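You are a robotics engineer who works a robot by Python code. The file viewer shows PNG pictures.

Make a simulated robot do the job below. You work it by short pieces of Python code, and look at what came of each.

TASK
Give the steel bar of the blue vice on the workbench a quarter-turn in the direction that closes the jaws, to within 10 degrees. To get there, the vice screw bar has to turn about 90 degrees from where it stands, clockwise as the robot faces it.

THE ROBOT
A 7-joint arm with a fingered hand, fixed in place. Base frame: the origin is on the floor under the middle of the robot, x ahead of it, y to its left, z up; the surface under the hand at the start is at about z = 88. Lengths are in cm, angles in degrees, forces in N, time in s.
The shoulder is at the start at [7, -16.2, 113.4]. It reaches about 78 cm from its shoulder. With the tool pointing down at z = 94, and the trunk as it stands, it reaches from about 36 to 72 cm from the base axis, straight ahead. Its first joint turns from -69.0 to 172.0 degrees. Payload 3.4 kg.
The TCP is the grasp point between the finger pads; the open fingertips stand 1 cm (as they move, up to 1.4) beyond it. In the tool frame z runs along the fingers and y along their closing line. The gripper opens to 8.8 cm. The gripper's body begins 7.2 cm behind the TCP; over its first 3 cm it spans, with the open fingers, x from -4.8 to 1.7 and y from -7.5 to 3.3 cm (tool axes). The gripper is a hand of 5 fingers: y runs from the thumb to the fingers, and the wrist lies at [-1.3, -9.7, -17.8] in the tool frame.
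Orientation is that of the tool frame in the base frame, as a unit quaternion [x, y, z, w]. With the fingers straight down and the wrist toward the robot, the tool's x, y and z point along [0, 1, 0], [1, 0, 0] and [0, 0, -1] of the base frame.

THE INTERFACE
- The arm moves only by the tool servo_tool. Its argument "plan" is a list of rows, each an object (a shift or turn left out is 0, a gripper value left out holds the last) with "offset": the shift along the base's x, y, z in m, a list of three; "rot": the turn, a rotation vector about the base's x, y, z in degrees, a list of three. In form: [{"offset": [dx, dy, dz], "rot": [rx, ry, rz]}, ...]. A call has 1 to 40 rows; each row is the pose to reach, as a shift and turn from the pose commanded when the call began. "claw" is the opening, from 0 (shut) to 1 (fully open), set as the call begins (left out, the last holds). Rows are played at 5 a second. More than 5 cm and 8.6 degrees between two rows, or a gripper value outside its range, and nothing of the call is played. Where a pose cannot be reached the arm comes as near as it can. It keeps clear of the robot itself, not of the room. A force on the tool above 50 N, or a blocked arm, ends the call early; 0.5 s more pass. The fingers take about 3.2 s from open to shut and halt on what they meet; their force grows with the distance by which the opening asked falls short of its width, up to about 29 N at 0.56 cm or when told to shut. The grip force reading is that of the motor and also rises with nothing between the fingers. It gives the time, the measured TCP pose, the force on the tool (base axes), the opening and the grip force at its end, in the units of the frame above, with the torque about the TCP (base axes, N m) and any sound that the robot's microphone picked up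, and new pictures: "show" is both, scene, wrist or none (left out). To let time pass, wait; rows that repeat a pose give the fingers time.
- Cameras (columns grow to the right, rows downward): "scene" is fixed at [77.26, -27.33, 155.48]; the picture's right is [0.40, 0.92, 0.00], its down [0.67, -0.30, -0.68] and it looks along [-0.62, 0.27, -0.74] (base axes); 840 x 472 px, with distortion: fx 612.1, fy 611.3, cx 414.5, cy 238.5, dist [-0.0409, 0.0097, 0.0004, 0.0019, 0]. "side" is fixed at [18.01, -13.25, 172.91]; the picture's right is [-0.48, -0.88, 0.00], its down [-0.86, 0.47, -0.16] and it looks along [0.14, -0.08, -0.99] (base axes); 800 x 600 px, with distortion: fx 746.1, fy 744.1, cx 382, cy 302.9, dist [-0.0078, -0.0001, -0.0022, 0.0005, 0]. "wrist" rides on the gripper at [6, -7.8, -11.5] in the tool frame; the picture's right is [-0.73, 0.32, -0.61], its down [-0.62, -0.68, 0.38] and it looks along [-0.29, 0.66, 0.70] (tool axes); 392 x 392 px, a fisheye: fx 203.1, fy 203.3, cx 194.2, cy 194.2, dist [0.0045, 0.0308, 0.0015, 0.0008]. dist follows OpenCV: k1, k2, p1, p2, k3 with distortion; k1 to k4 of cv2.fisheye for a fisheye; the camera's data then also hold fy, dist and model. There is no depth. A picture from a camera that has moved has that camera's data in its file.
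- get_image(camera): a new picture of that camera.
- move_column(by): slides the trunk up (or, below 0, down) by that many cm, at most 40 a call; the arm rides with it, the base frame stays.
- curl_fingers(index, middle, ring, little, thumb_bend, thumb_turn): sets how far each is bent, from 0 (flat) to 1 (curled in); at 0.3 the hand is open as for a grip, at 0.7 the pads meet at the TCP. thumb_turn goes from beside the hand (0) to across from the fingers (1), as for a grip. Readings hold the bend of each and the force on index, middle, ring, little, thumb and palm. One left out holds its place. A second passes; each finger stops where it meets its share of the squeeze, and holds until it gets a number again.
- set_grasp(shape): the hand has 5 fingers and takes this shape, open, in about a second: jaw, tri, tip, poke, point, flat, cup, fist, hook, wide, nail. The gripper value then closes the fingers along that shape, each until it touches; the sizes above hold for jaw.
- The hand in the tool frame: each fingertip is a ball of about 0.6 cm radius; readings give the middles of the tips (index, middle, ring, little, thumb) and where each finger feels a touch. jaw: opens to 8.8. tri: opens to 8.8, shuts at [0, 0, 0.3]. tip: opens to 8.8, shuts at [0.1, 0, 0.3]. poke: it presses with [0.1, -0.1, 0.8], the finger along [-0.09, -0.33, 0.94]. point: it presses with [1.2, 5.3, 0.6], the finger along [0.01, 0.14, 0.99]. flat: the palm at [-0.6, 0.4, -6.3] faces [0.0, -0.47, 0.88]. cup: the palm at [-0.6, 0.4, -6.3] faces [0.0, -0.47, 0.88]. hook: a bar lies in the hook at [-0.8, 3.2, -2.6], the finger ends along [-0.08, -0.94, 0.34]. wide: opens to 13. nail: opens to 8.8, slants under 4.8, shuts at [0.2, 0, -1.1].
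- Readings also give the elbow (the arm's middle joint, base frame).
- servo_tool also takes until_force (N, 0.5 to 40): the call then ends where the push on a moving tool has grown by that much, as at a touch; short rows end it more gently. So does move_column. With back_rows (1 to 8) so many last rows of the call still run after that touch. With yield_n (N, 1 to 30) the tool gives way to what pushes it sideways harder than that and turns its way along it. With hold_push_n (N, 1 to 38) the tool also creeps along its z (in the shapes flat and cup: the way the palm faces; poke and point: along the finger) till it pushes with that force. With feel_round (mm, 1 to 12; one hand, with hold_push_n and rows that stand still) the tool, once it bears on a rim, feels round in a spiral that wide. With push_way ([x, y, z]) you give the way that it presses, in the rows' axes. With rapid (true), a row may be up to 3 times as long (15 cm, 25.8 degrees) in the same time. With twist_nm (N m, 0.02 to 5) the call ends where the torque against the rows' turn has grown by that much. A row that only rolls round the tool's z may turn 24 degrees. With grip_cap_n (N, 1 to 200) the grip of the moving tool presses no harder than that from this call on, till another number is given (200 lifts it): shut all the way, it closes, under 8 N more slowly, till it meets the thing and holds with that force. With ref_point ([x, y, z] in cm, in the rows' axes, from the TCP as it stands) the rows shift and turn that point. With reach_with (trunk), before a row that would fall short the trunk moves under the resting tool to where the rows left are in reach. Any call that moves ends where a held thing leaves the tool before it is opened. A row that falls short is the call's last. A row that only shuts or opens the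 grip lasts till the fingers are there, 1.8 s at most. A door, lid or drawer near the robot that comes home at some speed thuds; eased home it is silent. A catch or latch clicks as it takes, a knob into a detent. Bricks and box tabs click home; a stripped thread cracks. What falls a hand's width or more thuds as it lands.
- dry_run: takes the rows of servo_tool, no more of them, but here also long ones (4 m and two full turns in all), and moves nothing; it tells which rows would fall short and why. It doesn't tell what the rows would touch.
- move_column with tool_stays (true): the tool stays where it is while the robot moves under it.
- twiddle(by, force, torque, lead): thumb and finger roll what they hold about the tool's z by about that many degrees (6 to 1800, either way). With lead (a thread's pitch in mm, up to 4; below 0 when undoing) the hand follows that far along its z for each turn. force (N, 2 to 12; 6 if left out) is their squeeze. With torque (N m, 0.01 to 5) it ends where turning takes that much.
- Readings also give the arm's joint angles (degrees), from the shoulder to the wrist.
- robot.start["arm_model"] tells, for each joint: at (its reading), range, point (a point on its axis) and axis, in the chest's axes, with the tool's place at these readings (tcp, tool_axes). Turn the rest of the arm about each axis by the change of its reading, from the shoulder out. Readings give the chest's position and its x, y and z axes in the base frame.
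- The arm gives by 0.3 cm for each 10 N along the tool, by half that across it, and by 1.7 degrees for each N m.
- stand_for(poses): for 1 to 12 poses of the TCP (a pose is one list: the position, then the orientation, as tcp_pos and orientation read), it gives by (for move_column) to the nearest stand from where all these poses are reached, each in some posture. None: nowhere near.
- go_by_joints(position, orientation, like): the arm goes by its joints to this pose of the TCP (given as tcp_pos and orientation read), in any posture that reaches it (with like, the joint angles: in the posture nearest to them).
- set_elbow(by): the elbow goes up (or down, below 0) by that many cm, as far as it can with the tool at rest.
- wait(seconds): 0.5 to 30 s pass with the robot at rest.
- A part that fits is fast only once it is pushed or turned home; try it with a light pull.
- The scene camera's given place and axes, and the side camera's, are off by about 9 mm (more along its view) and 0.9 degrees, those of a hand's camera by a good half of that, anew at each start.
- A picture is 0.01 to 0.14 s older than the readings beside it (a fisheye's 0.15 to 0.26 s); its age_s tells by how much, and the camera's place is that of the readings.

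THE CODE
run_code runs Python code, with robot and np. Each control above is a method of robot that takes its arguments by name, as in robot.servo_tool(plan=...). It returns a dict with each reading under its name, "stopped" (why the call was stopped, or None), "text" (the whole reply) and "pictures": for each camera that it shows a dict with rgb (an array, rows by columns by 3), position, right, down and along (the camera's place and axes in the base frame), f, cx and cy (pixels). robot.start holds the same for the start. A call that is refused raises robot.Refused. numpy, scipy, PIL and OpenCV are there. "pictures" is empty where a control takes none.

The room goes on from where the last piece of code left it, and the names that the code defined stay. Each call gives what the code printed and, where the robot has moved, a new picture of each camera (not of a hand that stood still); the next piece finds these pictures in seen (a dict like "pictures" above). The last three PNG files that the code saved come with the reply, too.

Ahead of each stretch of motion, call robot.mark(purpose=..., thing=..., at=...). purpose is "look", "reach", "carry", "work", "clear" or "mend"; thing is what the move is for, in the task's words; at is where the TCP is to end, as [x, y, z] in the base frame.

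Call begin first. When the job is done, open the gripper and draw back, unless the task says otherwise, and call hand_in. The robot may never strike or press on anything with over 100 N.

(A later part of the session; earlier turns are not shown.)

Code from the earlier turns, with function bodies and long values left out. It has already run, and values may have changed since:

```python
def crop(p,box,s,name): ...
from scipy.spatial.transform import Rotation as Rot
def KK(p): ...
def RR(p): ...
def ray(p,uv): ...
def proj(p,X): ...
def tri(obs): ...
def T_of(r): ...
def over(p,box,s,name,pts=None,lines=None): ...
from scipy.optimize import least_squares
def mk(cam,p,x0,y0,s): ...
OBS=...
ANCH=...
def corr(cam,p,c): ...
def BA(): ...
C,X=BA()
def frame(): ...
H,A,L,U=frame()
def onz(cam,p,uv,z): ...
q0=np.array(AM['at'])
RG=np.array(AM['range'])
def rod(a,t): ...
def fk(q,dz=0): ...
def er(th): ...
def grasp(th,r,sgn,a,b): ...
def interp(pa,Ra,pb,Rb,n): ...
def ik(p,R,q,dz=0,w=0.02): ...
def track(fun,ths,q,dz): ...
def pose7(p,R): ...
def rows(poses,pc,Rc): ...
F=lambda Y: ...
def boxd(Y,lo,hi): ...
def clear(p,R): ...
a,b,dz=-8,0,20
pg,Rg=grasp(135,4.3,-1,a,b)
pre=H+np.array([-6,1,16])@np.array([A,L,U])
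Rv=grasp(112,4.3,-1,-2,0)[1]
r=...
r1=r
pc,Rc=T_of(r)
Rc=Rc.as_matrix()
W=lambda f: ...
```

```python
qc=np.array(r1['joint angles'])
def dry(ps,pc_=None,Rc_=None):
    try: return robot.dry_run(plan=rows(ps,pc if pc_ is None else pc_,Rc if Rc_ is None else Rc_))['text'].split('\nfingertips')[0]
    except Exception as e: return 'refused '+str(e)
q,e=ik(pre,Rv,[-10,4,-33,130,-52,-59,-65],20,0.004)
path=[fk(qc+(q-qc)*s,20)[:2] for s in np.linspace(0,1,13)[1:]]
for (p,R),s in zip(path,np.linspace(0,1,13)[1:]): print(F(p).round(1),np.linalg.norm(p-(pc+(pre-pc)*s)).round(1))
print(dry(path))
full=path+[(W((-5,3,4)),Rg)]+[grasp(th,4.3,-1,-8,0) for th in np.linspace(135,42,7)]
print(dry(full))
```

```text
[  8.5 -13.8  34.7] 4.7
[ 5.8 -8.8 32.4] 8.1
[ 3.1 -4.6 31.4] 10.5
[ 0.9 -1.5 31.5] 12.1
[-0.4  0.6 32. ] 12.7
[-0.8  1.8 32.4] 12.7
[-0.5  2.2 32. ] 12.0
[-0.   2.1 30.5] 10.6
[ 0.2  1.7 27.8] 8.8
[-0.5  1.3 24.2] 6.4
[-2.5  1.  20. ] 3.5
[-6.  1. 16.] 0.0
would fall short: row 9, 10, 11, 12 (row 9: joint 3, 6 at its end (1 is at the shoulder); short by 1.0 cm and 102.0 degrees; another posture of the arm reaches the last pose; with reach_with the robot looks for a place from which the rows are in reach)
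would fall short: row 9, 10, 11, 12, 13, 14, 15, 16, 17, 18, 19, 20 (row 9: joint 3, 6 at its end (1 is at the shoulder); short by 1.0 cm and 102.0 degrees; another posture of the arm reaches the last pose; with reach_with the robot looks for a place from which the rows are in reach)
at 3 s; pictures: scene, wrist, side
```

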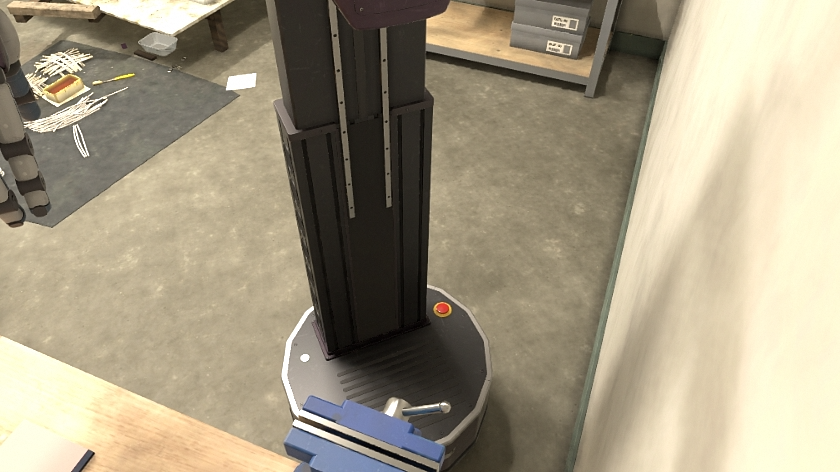

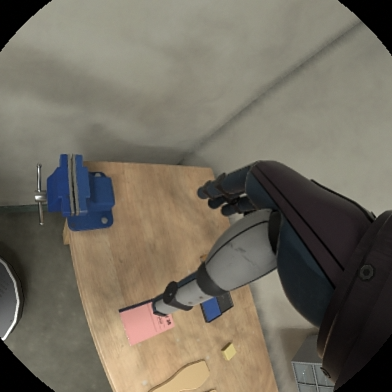

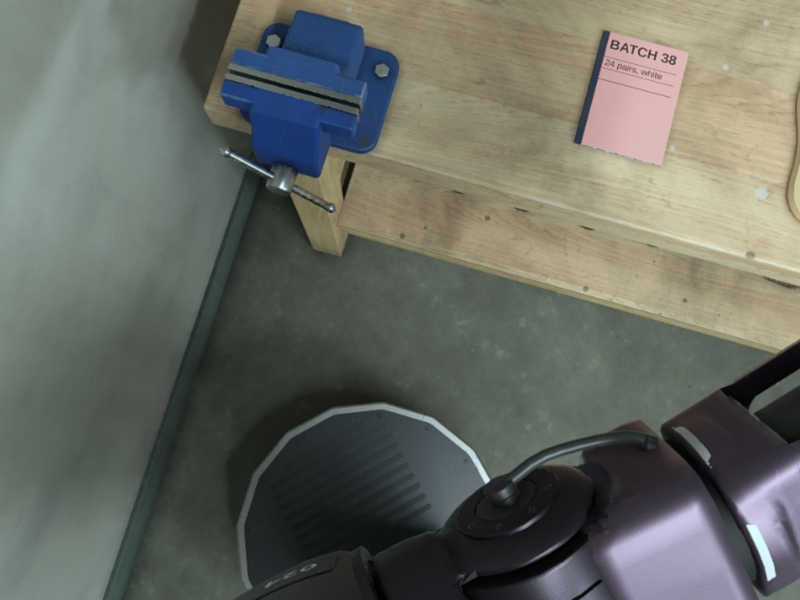

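```python
rng=np.random.default_rng(0)
def allsol(p,R,dz,n=60):
    out=[]
    for i in range(n):
        q,e=ik0(p,R,rng.uniform(RG[:,0],RG[:,1]),dz)
        if e<0.003: out.append(np.r_[q,fk(q,dz)[2][3]])
    return np.array(out)
def ik0(p,R,q,dz):
    qi=np.clip(np.array(q,float),RG[:,0]+.01,RG[:,1]-.01);k=np.pi/180
    def f(q):
        pp,Rr,_,_=fk(q,dz); return np.r_[(pp-p)/20,Rot.from_matrix(Rr@R.T).as_rotvec(),0.002*k*(q-qi)]
    def jac(q):
        pp,Rr,pts,axs=fk(q,dz); return np.vstack([np.cross(axs,pp-pts).T/20*k,axs.T*k,0.002*k*np.eye(7)])
    s=least_squares(f,qi,jac,bounds=(RG[:,0],RG[:,1]),max_nfev=40,x_scale=50); return s.x,np.linalg.norm(s.fun[:6])
for nm,ps in[('pre',(pre,Rv))]+[((th,a),grasp(th,4.3,-1,a,0)) for th,a in[(42,0),(42,-10),(42,-30),(55,0),(67,0),(135,0),(135,-30),(135,-45)]]:
    s=allsol(*ps,20); print(nm,robot.stand_for(poses=[pose7(*ps)])['text'],len(s))
    if len(s):
        s=s[np.argsort(s[:,2])]; print(s[np.linspace(0,len(s)-1,6).astype(int)].round().astype(int))
```

```text
pre by: 0.0 31
[[  7  19 -51 130 -52 -81 -49  12 -24 104]
 [  7  19 -51 130 -52 -81 -49  12 -24 104]
 [  5  18 -50 130 128  79 130  11 -24 104]
 [-14  -7 -26 130 -53 -50 -74   2 -11 103]
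 [-21 -23 -16 130 136  35  86   0  -3 106]
 [-21 -23 -16 130 -44 -35 -94   0  -3 106]]
(42, 0) by: -10.0 48
[[   3   21  -51   76 -109  -81   79   10  -25  104]
 [   3   21  -51   76 -109  -81   79   10  -25  104]
 [  -5   12  -31   76   53   69  -94    7  -21  103]
 [ -10  -10    3   76    9   54  -68    4  -11  103]
 [  -7  -23   23   76  161  -56  130    6   -5  104]
 [  -7  -23   23   76  161  -56  130    6   -5  104]]
(42, -10) by: -10.0 32
[[   3   19  -50   81 -100  -81   71   10  -24  104]
 [   3   19  -50   81 -100  -81   71   10  -24  104]
 [   0   17  -45   81   76   77 -109    9  -23  103]
 [ -11   -5  -10   81 -141  -53   88    4  -13  103]
 [ -12  -15    3   81   18   47  -78    4   -8  104]
 [ -10  -23   15   81    0   46  -65    5   -5  105]]
(42, -30) by: 0.0 26
[[   1   11  -41   89  -87  -81   55   10  -20  103]
 [  -2    6  -33   89  -94  -74   55    8  -18  102]
 [  -5    1  -26   89  -99  -68   56    7  -16  102]
 [ -10  -21   -1   89   50   44 -111    5   -5  104]
 [ -10  -23    2   89   45   42 -108    5   -4  105]
 [ -10  -23    2   89 -135  -42   72    5   -4  105]]
(55, 0) by: 0.0 36
[[   9   28  -64   84  -95  -81   61   13  -29  106]
 [   9   28  -64   84  -95  -81   61   13  -29  106]
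 [   1   24  -50   84 -105  -71   63    9  -27  104]
 [  -9   10  -25   84 -129  -54   73    4  -21  103]
 [ -13    0  -10   84   30   45  -94    3  -15  103]
 [ -11  -23   20   84  -24   44  -56    4   -5  105]]
(67, 0) by: 0.0 45
[[  15   33  -73   91  -83  -81   46   15  -31  107]
 [   8   30  -62   91  -89  -74   46   12  -30  106]
 [  -4   22  -41   91   77   58 -132    7  -26  104]
 [ -14    1  -11   91   38   34 -112    2  -16  103]
 [ -14  -20   13   91  -21   31  -66    3   -6  104]
 [ -13  -23   17   91  -30   32  -60    3   -5  105]]
(135, 0) by: 0.0 30
[[ 24  27 -68 102 -33 -81 -39  20 -28 108]
 [ 24  27 -68 102 -33 -81 -39  20 -28 108]
 [ 17  24 -58 102 143  76 134  17 -26 106]
 [  5  14 -40 102 -44 -65 -60  12 -22 103]
 [ -7 -14  -9 102 -49 -38 -91   6  -8 103]
 [ -8 -23   0 102 135  31  76   6  -4 105]]
(135, -30) by: -10.0 26
[[  14    1  -44   70  -76  -81  -35   16  -15  104]
 [  14    1  -44   70  -76  -81  -35   16  -15  104]
 [   8   -8  -28   70   88   69  144   14  -11  104]
 [   5  -14  -18   70   78   61  145   12   -8  104]
 [   4  -19   -9   70 -111  -55  -33   12   -6  105]
 [   3  -23   -3   70 -118  -51  -31   11   -4  105]]
(135, -45) by: None 31
[[  18  -16  -18   42 -111  -81  -18   19   -7  106]
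 [  18  -16  -18   42 -111  -81  -18   19   -7  106]
 [  18  -16  -18   42 -111  -81  -18   19   -7  106]
 [  18  -16  -18   42   69   81  162   19   -7  106]
 [  17  -23    2   42   49   74  166   18   -4  107]
 [  17  -23    2   42 -131  -74  -14   18   -4  107]]
at 3 s; pictures: scene, wrist, side
```

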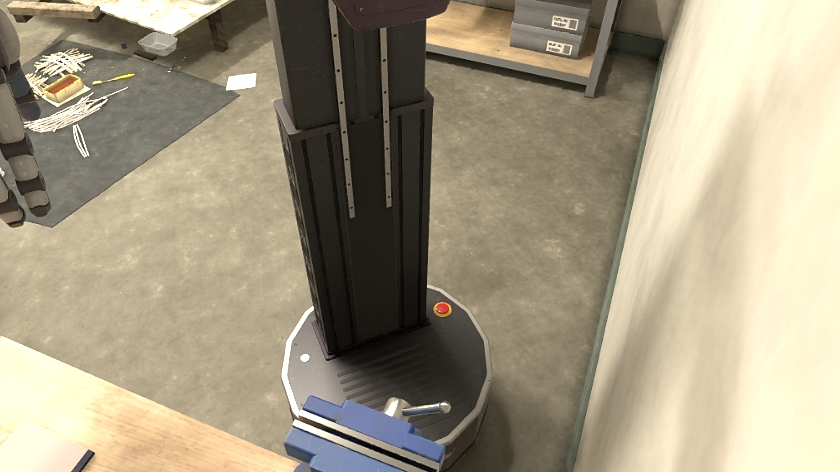

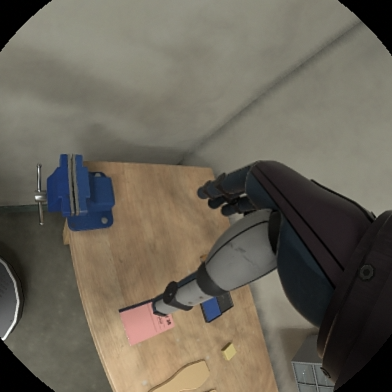

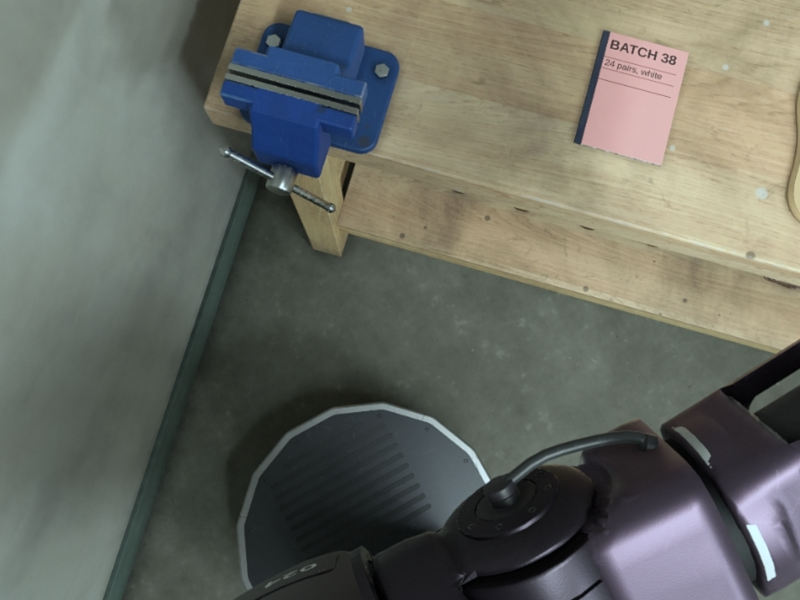

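```python
def ikq2(p,R,q,dz,q2):
    def f(q):
        pp,Rr,_,_=fk(q,dz); return np.r_[(pp-p)/20,Rot.from_matrix(Rr@R.T).as_rotvec(),0.01*(q[1]-q2)]
    s=least_squares(f,q); return s.x,np.linalg.norm(s.fun)
for f,th,a_,b_ in[((-6,1,16),112,0,0),((-6,1,16),100,0,0),((-6,1,15),110,8,0),((-6,1,15),100,5,-5),((-6,1,15),115,10,-10)]:
  for q2 in(15,25):
    pre=W(f); Rv=grasp(th,4.3,-1,a_,b_)[1]
    q,e=ikq2(pre,Rv,[0,15,-45,130,-55,-70,-50],20,q2); print(f,th,a_,b_,q.round(),round(e,4),fk(q,20)[2][3].round(),np.min([clear(*fk(qc+(q-qc)*s,20)[:2]) for s in np.linspace(0,1,41)],axis=0).round(1))
for a in (5,0,-5,-10,-20):
  for b in (-10,0,10,20):
    print(a,b,[robot.stand_for(poses=[pose7(*grasp(th,4.3,-1,a,b))])['text'][4:] for th in (135,112,90,67,50,42,36)])
```

```text
(-6, 1, 16) 112 0 0 [ -0.  15. -43. 131. -51. -73. -55.] 0.0 [  9. -22. 103.] [ 8.8  9.  22.9 17.4]
(-6, 1, 16) 112 0 0 [ 13.  25. -58. 131. -48. -86. -43.] 0.0 [ 15. -27. 105.] [ 9.   9.2 23.1 16.9]
(-6, 1, 16) 100 0 0 [ -4.  15. -41. 129. -58. -62. -41.] 0.0 [  7. -22. 103.] [ 9.8  9.9 23.9 17.7]
(-6, 1, 16) 100 0 0 [  7.  25. -55. 129. -56. -77. -31.] 0.0 [ 12. -27. 105.] [ 9.9 10.  23.9 17.3]
(-6, 1, 15) 110 8 0 [ -7.  15. -35. 133. -41. -60. -60.] 0.0 [  6. -23. 103.] [ 8.7  9.1 22.9 18. ]
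(-6, 1, 15) 110 8 0 [  2.  25. -47. 133. -43. -70. -48.] 0.0 [ 10. -27. 105.] [ 8.7  9.3 22.9 17.8]
(-6, 1, 15) 100 5 -5 [-11.  15. -35. 128. -60. -48. -41.] 0.0 [  4. -23. 103.] [ 9.   9.2 23.1 18.2]
(-6, 1, 15) 100 5 -5 [ -1.  25. -48. 128. -61. -61. -32.] 0.0 [  8. -27. 104.] [ 9.   9.1 23.  17.9]
(-6, 1, 15) 115 10 -10 [-12.  15. -31. 132. -41. -49. -69.] 0.0 [  3. -23. 103.] [ 8.3  8.7 22.4 18.3]
(-6, 1, 15) 115 10 -10 [ -4.  25. -42. 132. -45. -58. -56.] 0.0 [  7. -28. 105.] [ 8.3  8.8 22.4 18.3]
5 -10 ['0.0', '0.0', '0.0', '-10.0', '-10.0', '-10.0', '-10.0']
5 0 ['0.0', '0.0', '0.0', '0.0', '-10.0', '-10.0', '-10.0']
5 10 ['0.0', '0.0', '0.0', '0.0', '0.0', '-10.0', '-10.0']
5 20 ['0.0', '0.0', '0.0', '0.0', '0.0', '0.0', '0.0']
0 -10 ['0.0', '0.0', '0.0', '-10.0', '-10.0', '-10.0', '-10.0']
0 0 ['0.0', '0.0', '0.0', '0.0', '-10.0', '-10.0', '-10.0']
0 10 ['0.0', '0.0', '0.0', '0.0', '0.0', '0.0', '-10.0']
0 20 ['0.0', '0.0', '0.0', '0.0', '0.0', '0.0', '0.0']
-5 -10 ['0.0', '0.0', '0.0', '-10.0', '-10.0', '-10.0', '-10.0']
-5 0 ['0.0', '0.0', '0.0', '0.0', '-10.0', '-10.0', '-10.0']
-5 10 ['0.0', '0.0', '0.0', '0.0', '0.0', '0.0', '-10.0']
-5 20 ['0.0', '0.0', '0.0', '0.0', '0.0', '0.0', '0.0']
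-10 -10 ['0.0', '0.0', '0.0', '-10.0', '-10.0', '-10.0', '-10.0']
-10 0 ['0.0', '0.0', '0.0', '0.0', '0.0', '-10.0', '-10.0']
-10 10 ['0.0', '0.0', '0.0', '0.0', '0.0', '0.0', '0.0']
-10 20 ['0.0', '0.0', '0.0', '0.0', '0.0', '0.0', '0.0']
-20 -10 ['-10.0', '-10.0', '-10.0', '-10.0', '-10.0', '-10.0', '-10.0']
-20 0 ['-10.0', '0.0', '0.0', '0.0', '0.0', '0.0', '0.0']
-20 10 ['-10.0', '0.0', '0.0', '0.0', '0.0', '0.0', '0.0']
-20 20 ['0.0', '0.0', '0.0', '0.0', '0.0', '0.0', '0.0']
at 3 s; pictures: scene, wrist, side
```

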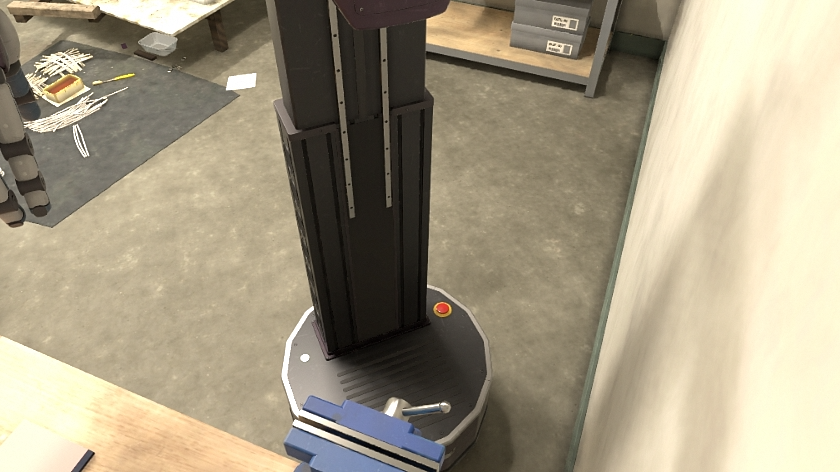

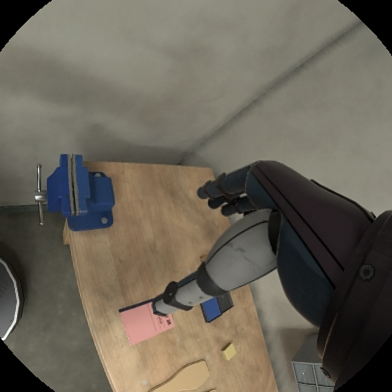

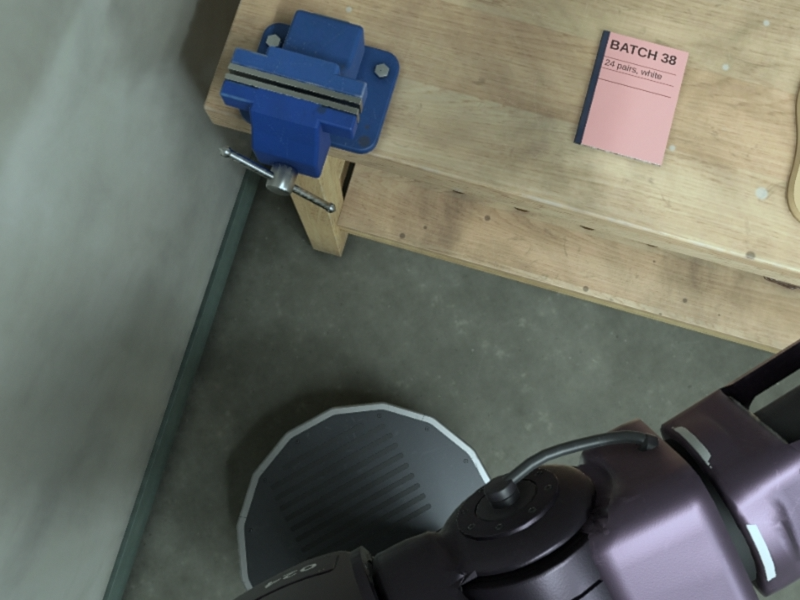

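```python
pre=W((-6,1,15)); Rv=grasp(105,4.3,-1,6,0)[1]
q,e=ikq2(pre,Rv,[0,15,-45,130,-55,-70,-50],20,25); print(q.round(),e,np.min([clear(*fk(qc+(q-qc)*s,20)[:2]) for s in np.linspace(0,1,41)],axis=0))
robot.mark(purpose='reach',thing='steel bar of the blue vice',at=pg.tolist())
r=robot.go_by_joints(position=pre.tolist(),orientation=Rot.from_matrix(Rv).as_quat().tolist(),like=q.tolist()); print(r['text'])
print(F(r['tcp_pos']))
```

```text
[  2.  25. -48. 132. -49. -68. -40.] 1.2385434512867923e-07 [ 8.93   9.42  23.095 17.83 ]
Traceback (most recent call last):
  File "code18", line 5, in <module>
    r=robot.go_by_joints(position=pre.tolist(),orientation=Rot.from_matrix(Rv).as_quat().tolist(),like=q.tolist()); print(r['text'])
Refused: it found no way there; nothing moved
at 3 s; pictures: scene, wrist, side
```

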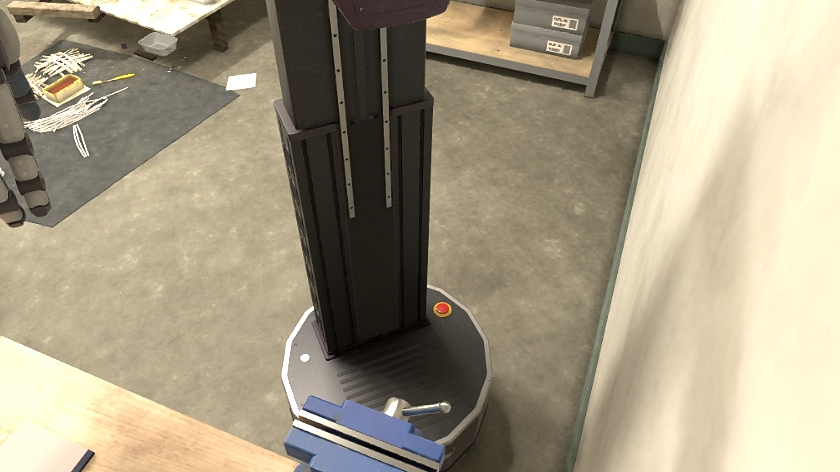

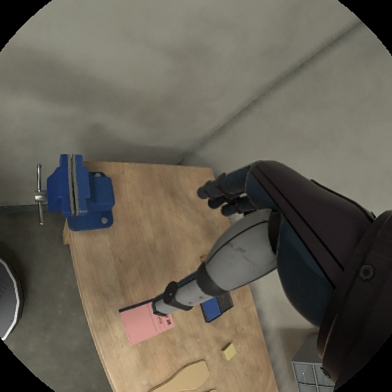

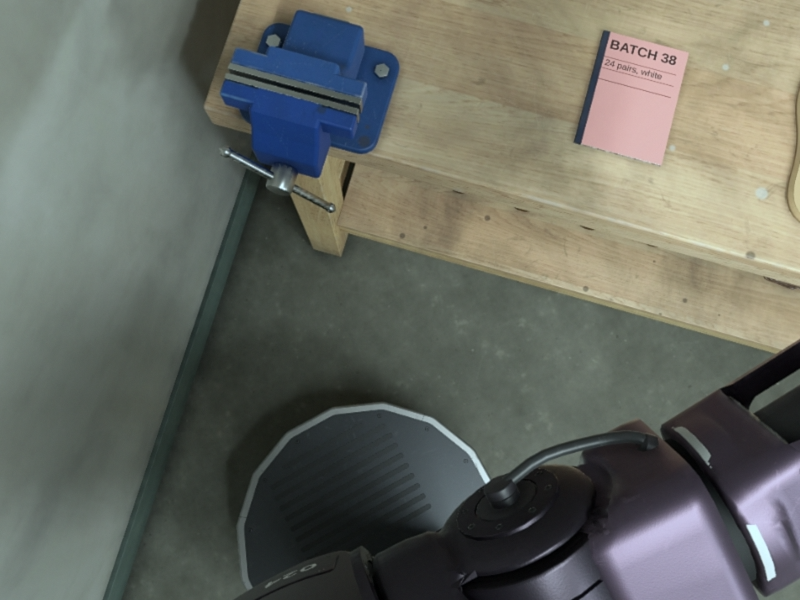

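```python
G=lambda th,r=4.3:grasp(th,r,-1,-3,12)
pg,Rg=G(135)
path=[fk(qc+(q-qc)*s,20)[:2] for s in np.linspace(0,1,26)[1:]]
tail=[(W((-5,3,4)),Rg)]+[G(th) for th in np.linspace(135,42,7)]
print(dry(path+tail))
print(dry([(pre,Rv)]+tail))
for f,th,a_,b_,q2 in[((-6,1,15),90,6,0,35),((-6,1,12),80,6,0,40),((-6,1,12),100,15,0,35),((-6,1,12),135,15,0,30),((-6,1,12),90,0,20,30)]:
    qq,e=ikq2(W(f),grasp(th,4.3,-1,a_,b_)[1],[0,15,-45,130,-55,-70,-50],20,q2)
    path=[fk(qc+(qq-qc)*s,20)[:2] for s in np.linspace(0,1,26)[1:]]
    print(f,th,qq.round(),dry(path+tail))
```

```text
would fall short: row 10, 11, 12, 13, 14, 15, 16, 17, 18, 19, 20, 21, 22, 23, 24, 25, 26, 27, 28, 29, 30, 31, 32, 33 (row 10: joint 1, 7 at its end (1 is at the shoulder); short by 1.2 cm and 11.0 degrees; another posture of the arm reaches the last pose; with reach_with the robot looks for a place from which the rows are in reach)
would fall short: row 1, 2, 3, 4, 5, 6, 7, 8, 9 (row 1: joint 4 at its end (1 is at the shoulder); short by 23.5 cm and 70.0 degrees; another posture of the arm reaches the last pose; with reach_with the robot looks for a place from which the rows are in reach)
(-6, 1, 15) 90 [ 14.  35. -67. 127. -61. -76.  -9.] would fall short: row 10, 11, 12, 13, 14, 15, 16, 17, 18, 19, 20, 21, 22, 23, 24, 25, 26, 27, 28, 29, 30, 31, 32, 33 (row 10: joint 1, 7 at its end (1 is at the shoulder); short by 0.9 cm and 9.0 degrees; another posture of the arm reaches the last pose; with reach_with the robot looks for a place from which the rows are in reach)
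(-6, 1, 12) 80 [ 29.  37. -90. 118. -68. -88.  16.] would fall short: row 10, 11, 12, 13, 14, 15, 16, 17, 18, 19, 20, 21, 22, 23, 24, 25, 26, 27, 28, 29, 30, 31, 32, 33 (row 10: joint 1, 7 at its end (1 is at the shoulder); short by 1.4 cm and 12.0 degrees; another posture of the arm reaches the last pose; with reach_with the robot looks for a place from which the rows are in reach)
(-6, 1, 12) 100 [  2.  35. -52. 128. -52. -56. -23.] would fall short: row 11, 12, 13, 14, 15, 16, 17, 18, 19, 20, 21, 22, 23, 24, 25, 26, 27, 28, 29, 30, 31, 32, 33 (row 11: joint 1, 7 at its end (1 is at the shoulder); short by 1.1 cm and 10.0 degrees; another posture of the arm reaches the last pose; with reach_with the robot looks for a place from which the rows are in reach)
(-6, 1, 12) 135 [ 18.  30. -56. 133. -19. -91. -60.] would fall short: row 9, 10, 11, 12, 13, 14, 15, 16, 17, 18, 19, 20, 21, 22, 23, 24, 25, 26, 27, 28, 29, 30, 31, 32, 33 (row 9: joint 1, 7 at its end (1 is at the shoulder); short by 0.7 cm and 7.0 degrees; another posture of the arm reaches the last pose; with reach_with the robot looks for a place from which the rows are in reach)
(-6, 1, 12) 90 [ 13.  30. -59. 130. -43. -82.  -9.] would fall short: row 10, 11, 12, 13, 14, 15, 16, 17, 18, 19, 20, 21, 22, 23, 24, 25, 26, 27, 28, 29, 30, 31, 32, 33 (row 10: joint 1, 7 at its end (1 is at the shoulder); short by 1.1 cm and 13.0 degrees; another posture of the arm reaches the last pose; with reach_with the robot looks for a place from which the rows are in reach)
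at 3 s; pictures: scene, wrist, side
```

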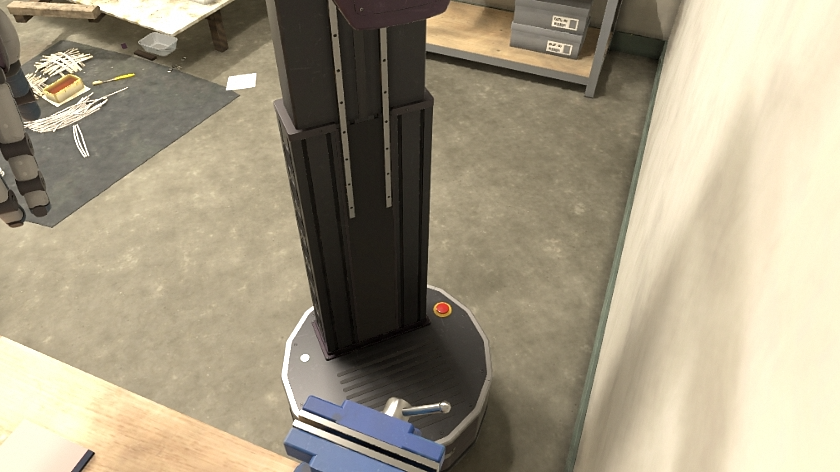

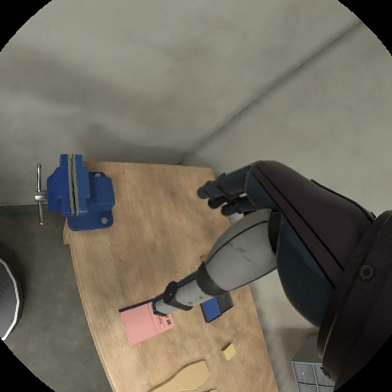

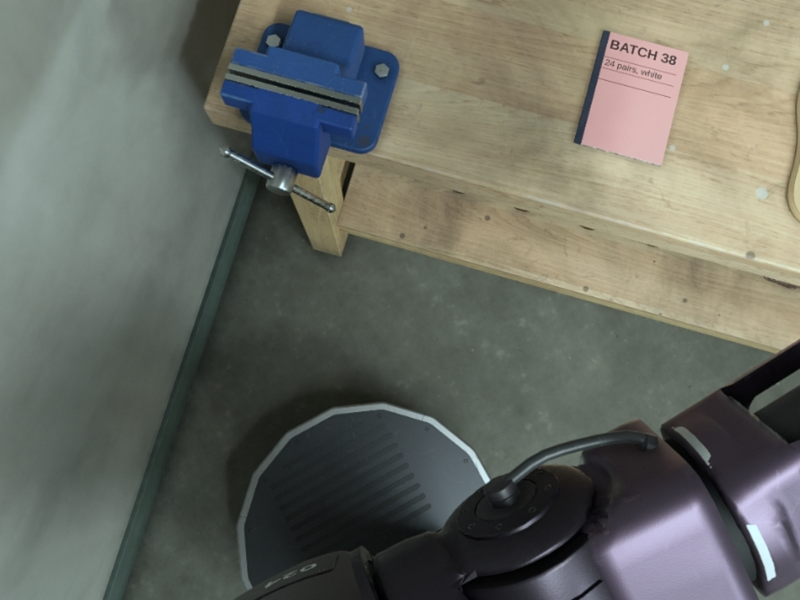

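```python
def local(q,poses,dz=20,verbose=False):
    q=np.array(q,float); worst=0; p_,R_=fk(q,dz)[:2]
    for p,R in poses:
        n=int(max(np.linalg.norm(p-p_)/2,np.degrees(Rot.from_matrix(R@R_.T).magnitude())/5))+1
        for pi,Ri in interp(p_,R_,p,R,n):
            q,e=ik0(pi,Ri,q,dz); worst=max(worst,e)
        p_,R_=p,R
        if verbose: print('    ',F(p).round(1),q.round(),round(e,3),fk(q,dz)[2][3].round())
    return q,worst
tail=[(W((-7,1,15)),G(120)[1]),(W((-5,3,4)),Rg)]+[G(th) for th in np.linspace(135,42,4)]
for s in(0.9,0.8,0.7,0.6,0.5):
    qs=qc+(q-qc)*s; print(s,qs.round(),F(fk(qs,20)[0]).round(1),fk(qs,20)[2][3].round()); local(qs,tail,verbose=True)
```

```text
0.9 [  3.  32. -42. 130. -53. -54. -52.] [-1.8  1.6 20.3] [ 11. -31. 106.]
     [-7.  1. 15.] [ -2.  -1. -36. 129. -50. -81. -70.] 0.0 [  8. -14. 102.]
     [-5.  3.  4.] [  1.  -0. -35. 104. -51. -75. -64.] 0.0 [ 10. -14. 103.]
     [-0.  3.  3.] [  5.   3. -31.  99. -45. -70. -64.] 0.0 [ 12. -16. 103.]
     [0.  1.  4.2] [ -6.   8. -25. 108. -52. -48. -35.] 0.0 [  6. -19. 103.]
     [ 0.  -1.3  4.1] [-14.  10. -20. 104. -91. -31.  26.] 0.0 [  2. -20. 103.]
     [-0.  -3.2  2.9] [  -9.   18.  -33.   88. -116.  -58.   84.] 0.0 [  5. -24. 104.]
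0.8 [  5.  40. -37. 128. -57. -39. -63.] [ 0.4  2.1 25.5] [ 11. -35. 109.]
     [-7.  1. 15.] [ -2.  -1. -36. 129. -50. -81. -70.] 0.0 [  8. -14. 102.]
     [-5.  3.  4.] [  1.  -0. -35. 104. -51. -75. -64.] 0.0 [ 10. -14. 103.]
     [-0.  3.  3.] [  5.   3. -31.  99. -45. -70. -64.] 0.0 [ 12. -16. 103.]
     [0.  1.  4.2] [ -6.   8. -25. 108. -52. -48. -35.] 0.0 [  6. -19. 103.]
     [ 0.  -1.3  4.1] [-14.  10. -20. 104. -91. -31.  26.] 0.0 [  2. -20. 103.]
     [-0.  -3.2  2.9] [  -9.   18.  -33.   88. -116.  -58.   84.] 0.0 [  5. -24. 104.]
0.7 [  7.  47. -31. 126. -60. -24. -74.] [ 0.8  2.3 29.7] [ 12. -38. 112.]
     [-7.  1. 15.] [ -4.  -4. -34. 129. -51. -77. -73.] 0.0 [  7. -12. 103.]
     [-5.  3.  4.] [ -1.  -3. -32. 104. -53. -71. -66.] 0.0 [  9. -13. 103.]
     [-0.  3.  3.] [  4.   0. -27.  99. -47. -67. -67.] 0.0 [ 11. -15. 103.]
     [0.  1.  4.2] [ -7.   4. -22. 108. -52. -44. -39.] 0.0 [  6. -17. 102.]
     [ 0.  -1.3  4.1] [-15.   5. -16. 104. -94. -26.  27.] 0.0 [  2. -18. 103.]
     [-0.  -3.2  2.9] [ -10.   17.  -30.   88. -118.  -56.   85.] 0.0 [  4. -24. 103.]
0.6 [  8.  54. -25. 125. -64. -10. -86.] [ 0.4  2.3 32.3] [ 12. -41. 115.]
     [-7.  1. 15.] [ -7.  -9. -31. 129. -52. -73. -77.] 0.0 [  6. -10. 103.]
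     [-5.  3.  4.] [ -3.  -7. -28. 104. -55. -67. -70.] 0.0 [  8. -11. 103.]
     [-0.  3.  3.] [  2.  -3. -23.  99. -49. -64. -70.] 0.0 [ 11. -13. 103.]
     [0.  1.  4.2] [ -9.   0. -18. 108. -51. -40. -44.] 0.0 [  5. -15. 102.]
     [ 0.  -1.3  4.1] [-16.   1. -11. 104. -99. -21.  28.] 0.0 [  1. -16. 103.]
     [-0.  -3.2  2.9] [ -10.   15.  -28.   88. -120.  -54.   86.] 0.0 [  4. -23. 103.]
0.5 [ 10.  62. -20. 123. -68.   5. -97.] [ 0.1  1.6 33.2] [ 12. -43. 119.]
     [-7.  1. 15.] [ -8. -11. -29. 129. -52. -71. -79.] 0.0 [  5.  -9. 103.]
     [-5.  3.  4.] [ -4.  -9. -26. 104. -56. -65. -71.] 0.0 [  7. -10. 103.]
     [-0.  3.  3.] [  1.  -5. -21.  99. -50. -62. -72.] 0.0 [ 10. -12. 103.]
     [0.  1.  4.2] [-10.  -2. -15. 108. -50. -38. -47.] 0.0 [  5. -14. 103.]
     [ 0.  -1.3  4.1] [-16. -23.  12. 104. -59.  10. -28.] 0.0 [  2.  -5. 105.]
     [-0.  -3.2  2.9] [-13. -23.  21.  88. -26.  40. -34.] 0.0 [  3.  -5. 105.]
at 3 s; pictures: none, as the robot has not moved
```

```python
robot.mark(purpose='reach',thing='steel bar of the blue vice',at=pg.tolist())
for s in(0.88,0.8,0.7):
    qs=qc+(q-qc)*s; p,R=fk(qs,20)[:2]
    try:
        r=robot.go_by_joints(position=p.tolist(),orientation=Rot.from_matrix(R).as_quat().tolist(),like=qs.tolist()); print(s,r['text']); print(F(r['tcp_pos'])); break
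    except robot.Refused as e: print(s,e)
```

```text
0.88 clock: 9.1
tcp_pos: [47.19, -13.71, 114.17]
orientation: [0.003, 0.539, -0.397, 0.742]
force: [0.2, 0.6, -0.7]
ft_torque: [0.03, 0.0, 0.02]
opening: 8.81
grip_force: 0.0
shape: jaw
bend: [0.3, 0.3, 0.3, 0.3, 0.3, 0.97]
finger forces: [0.1, 0.0, 0.0, 0.0, 0.1, 0.0]
fingertips: [[0.47, 4.87, 0.15], [-0.93, 4.92, 0.33], [-2.37, 4.92, 0.0], [-3.62, 4.75, -1.57], [-0.01, -5.04, 0.03]]
joint angles: [30.9, 46.6, -75.6, 129.6, 126.1, 73.6, 144.5]
elbow: [19.62, -36.97, 113.85]
trunk travel left (down, up): [-82.0, 12.0]
chest position: [-0.01, -0.23, 133.41]
chest axes: [[1.0, 0.0, -0.0003], [0.0, 1.0, 0.0016], [0.0003, -0.0016, 1.0]]
[-1.056  1.66  21.36 ]
at 9 s; pictures: scene, wrist, side
```

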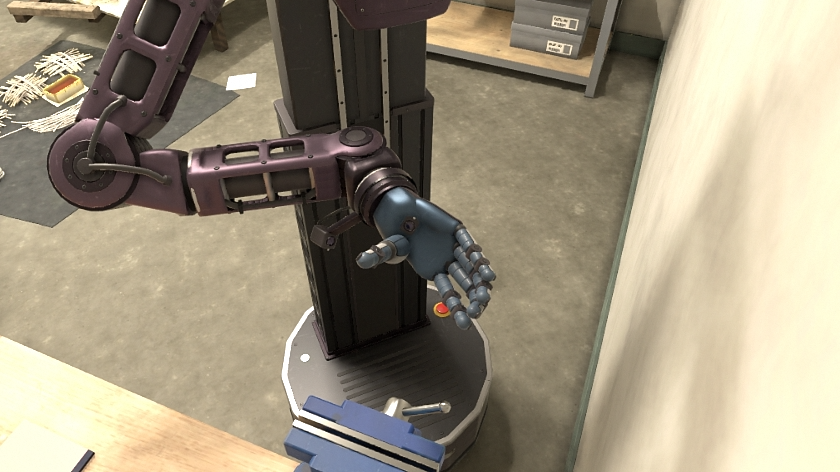

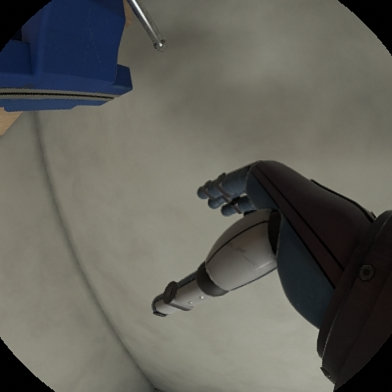

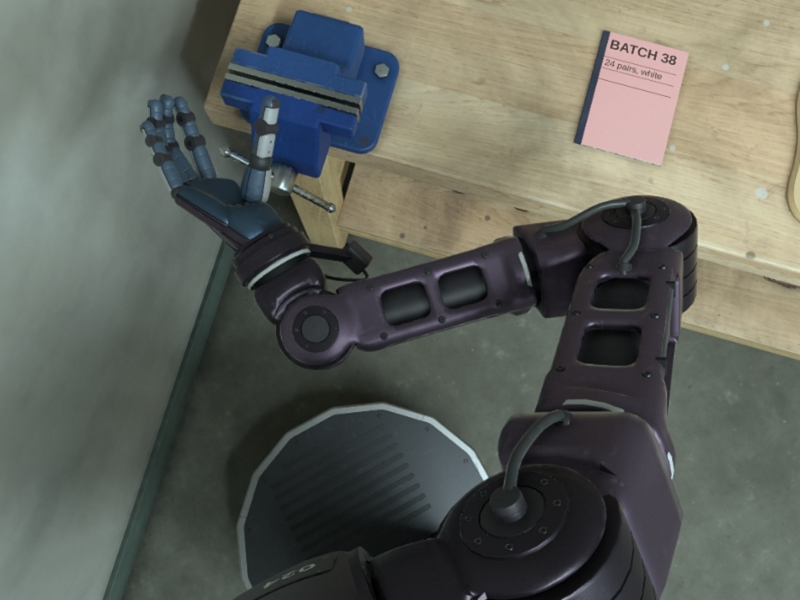

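```python
P2=dict(seen); r2=r; pc,Rc=T_of(r); tips2=pc+Rc.apply(np.array(r['fingertips'])); Rc=Rc.as_matrix(); qc=np.array(r['joint angles'])
cc=lambda Pn,k:corr(k,Pn[k],C)
allX=np.array(list(X.values()))
over(cc(P2,'scene'),(340,210,510,340),6,'a.png',tips2)
over(cc(P2,'side'),(125,75,305,215),6,'b.png',tips2)
over(cc(P2,'wrist'),(0,0,180,130),6,'c.png',allX)
```

```text
at 9 s; pictures: a.png, b.png, c.png
```

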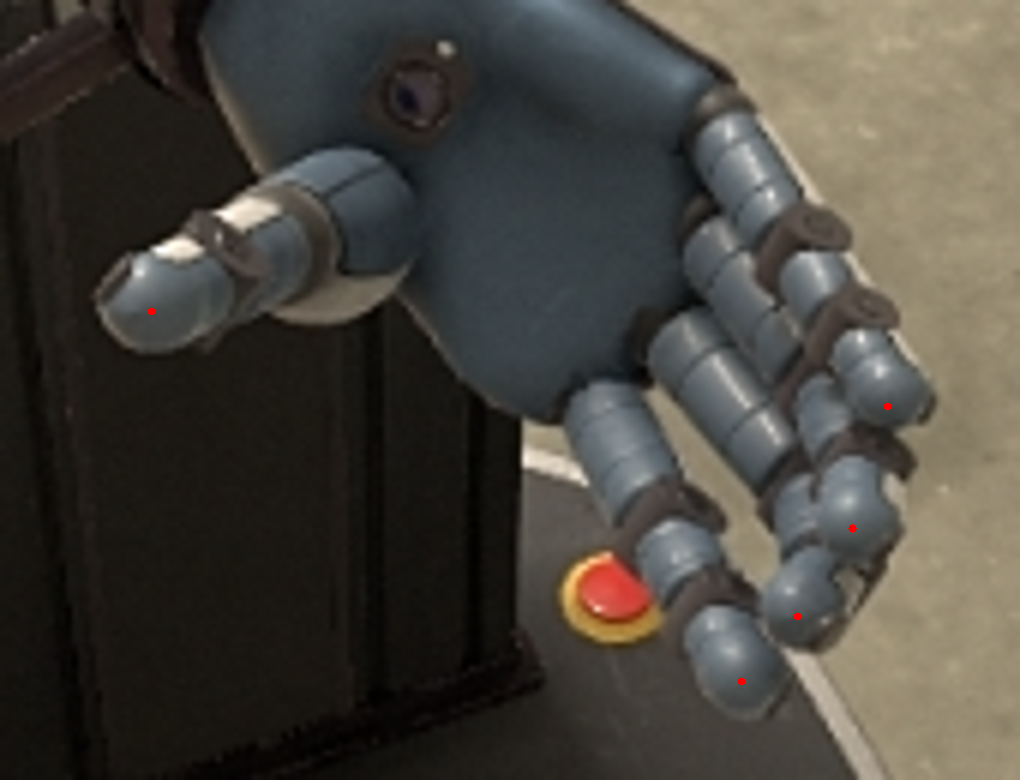

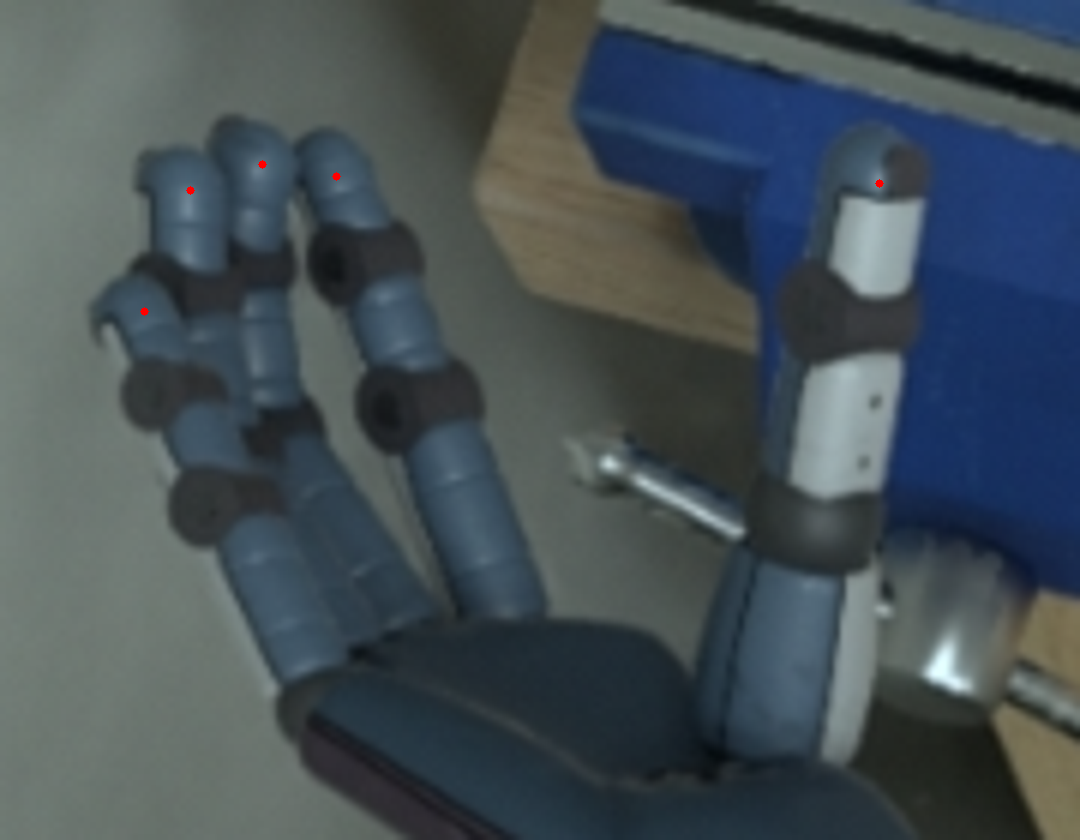

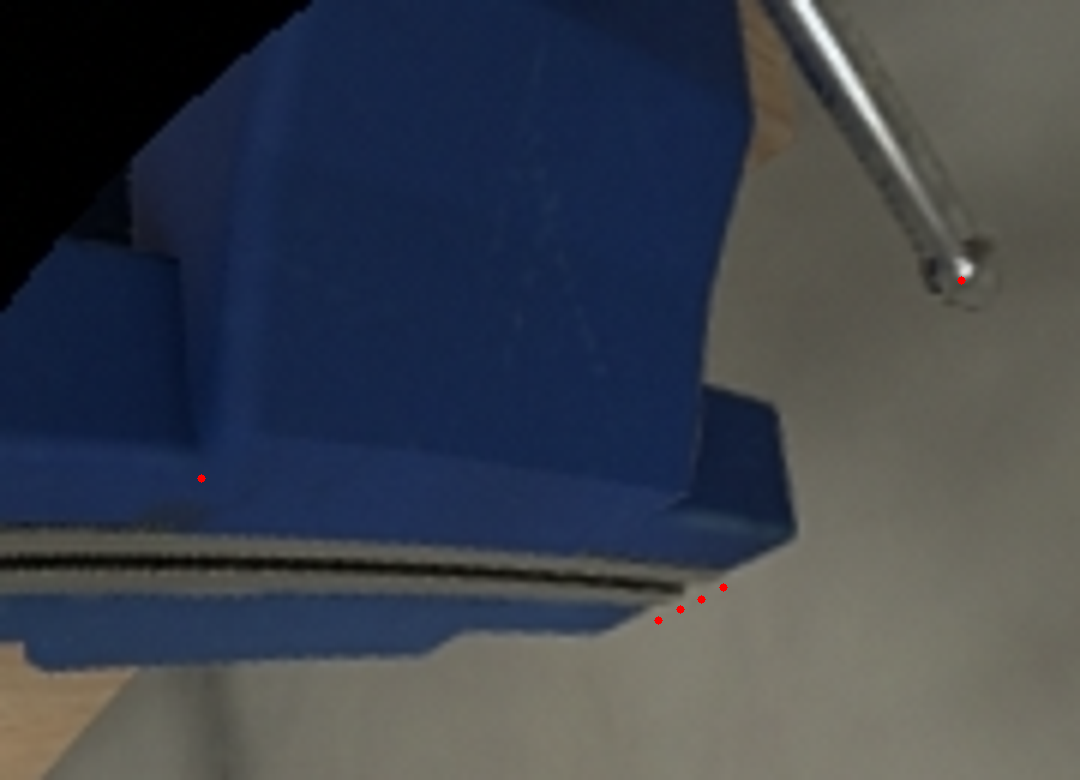

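```python
s2=mk('scene',P2['scene'],340,210,6); d2=mk('side',P2['side'],125,75,6); w2=mk('wrist',P2['wrist'],0,0,6)
for i,uv in enumerate([(739,672),(800,606),(857,520),(888,392),(150,303)]): ANCH.append((tips2[i],s2(*uv),1))
for i,uv in enumerate([(333,164),(258,155),(186,182),(141,306),(872,170)]): ANCH.append((tips2[i],d2(*uv),1))
OBS['ballL'].append(w2(961,271)); OBS['step'].append(w2(200,458)); OBS['m_lo'].append(w2(720,573)); OBS['f_lo'].append(w2(652,607))
C,X=BA(); print(C); H,A,L,U=frame()
for n in X: print(n,F(X[n]))
for a_,b_ in[(-3,12),(10,12),(20,20)]:
    g=lambda th:grasp(th,4.3,-1,a_,b_)
    ps=[(W((-5,2,13)),g(115)[1]),(W((-4,3,4)),g(135)[1])]+[g(th) for th in np.arange(135,40,-10)]
    print(a_,b_,dry(ps))
```

```text
cost 15.612306531095362 160 2.1853957585876556
[[ 0.006 -0.3    1.318  0.29   0.124 -0.422]
 [-0.029  0.453  0.669 -0.114 -0.334  0.165]
 [-0.008 -0.607  0.194 -0.084  0.316 -0.267]]
axis [ 0.706 -0.708  0.   ] -45.09909069542755 hub [ 46.776 -15.712  92.647] len 15.17514176777449 ang 134.6579745743335 off -0.09183032220886199
ballL [-0.046  5.333  5.397]
ballR [ 0.046 -5.333 -5.397]
m_ro [ 6.677 -7.071  7.918]
m_ri [ 7.297 -7.079  7.896]
f_ri [ 7.837 -7.134  7.931]
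f_ro [ 8.455 -7.087  7.932]
m_lo [6.689 7.008 7.87 ]
m_li [7.278 7.041 7.902]
f_li [7.828 7.039 7.907]
f_lo [8.47  7.039 7.897]
jawFR [ 5.036 -6.987  7.863]
step [ 4.973 -3.573  7.751]
bolt [16.909 -6.682 -2.458]
spot [24.44  -0.246 -4.55 ]
book1 [ 15.268 -30.652  -4.034]
book2 [ 15.799 -41.398  -4.889]
faceBR [ 1.957 -3.612 -1.133]
-3 12 would fall short: row 9, 10, 11, 12 (row 9: the arm would meet the robot's body; short by 0.4 cm and 6.0 degrees; another posture of the arm reaches the last pose; with reach_with the robot looks for a place from which the rows are in reach)
10 12 every row is in reach
20 20 would fall short: row 1, 2, 4, 5, 6, 7, 8, 9, 10, 11, 12 (row 1: joint 5 at its end (1 is at the shoulder); short by 2.0 cm and 11.0 degrees; another posture of the arm reaches the last pose; with reach_with the robot looks for a place from which the rows are in reach)
at 9 s; pictures: scene, wrist, side
```

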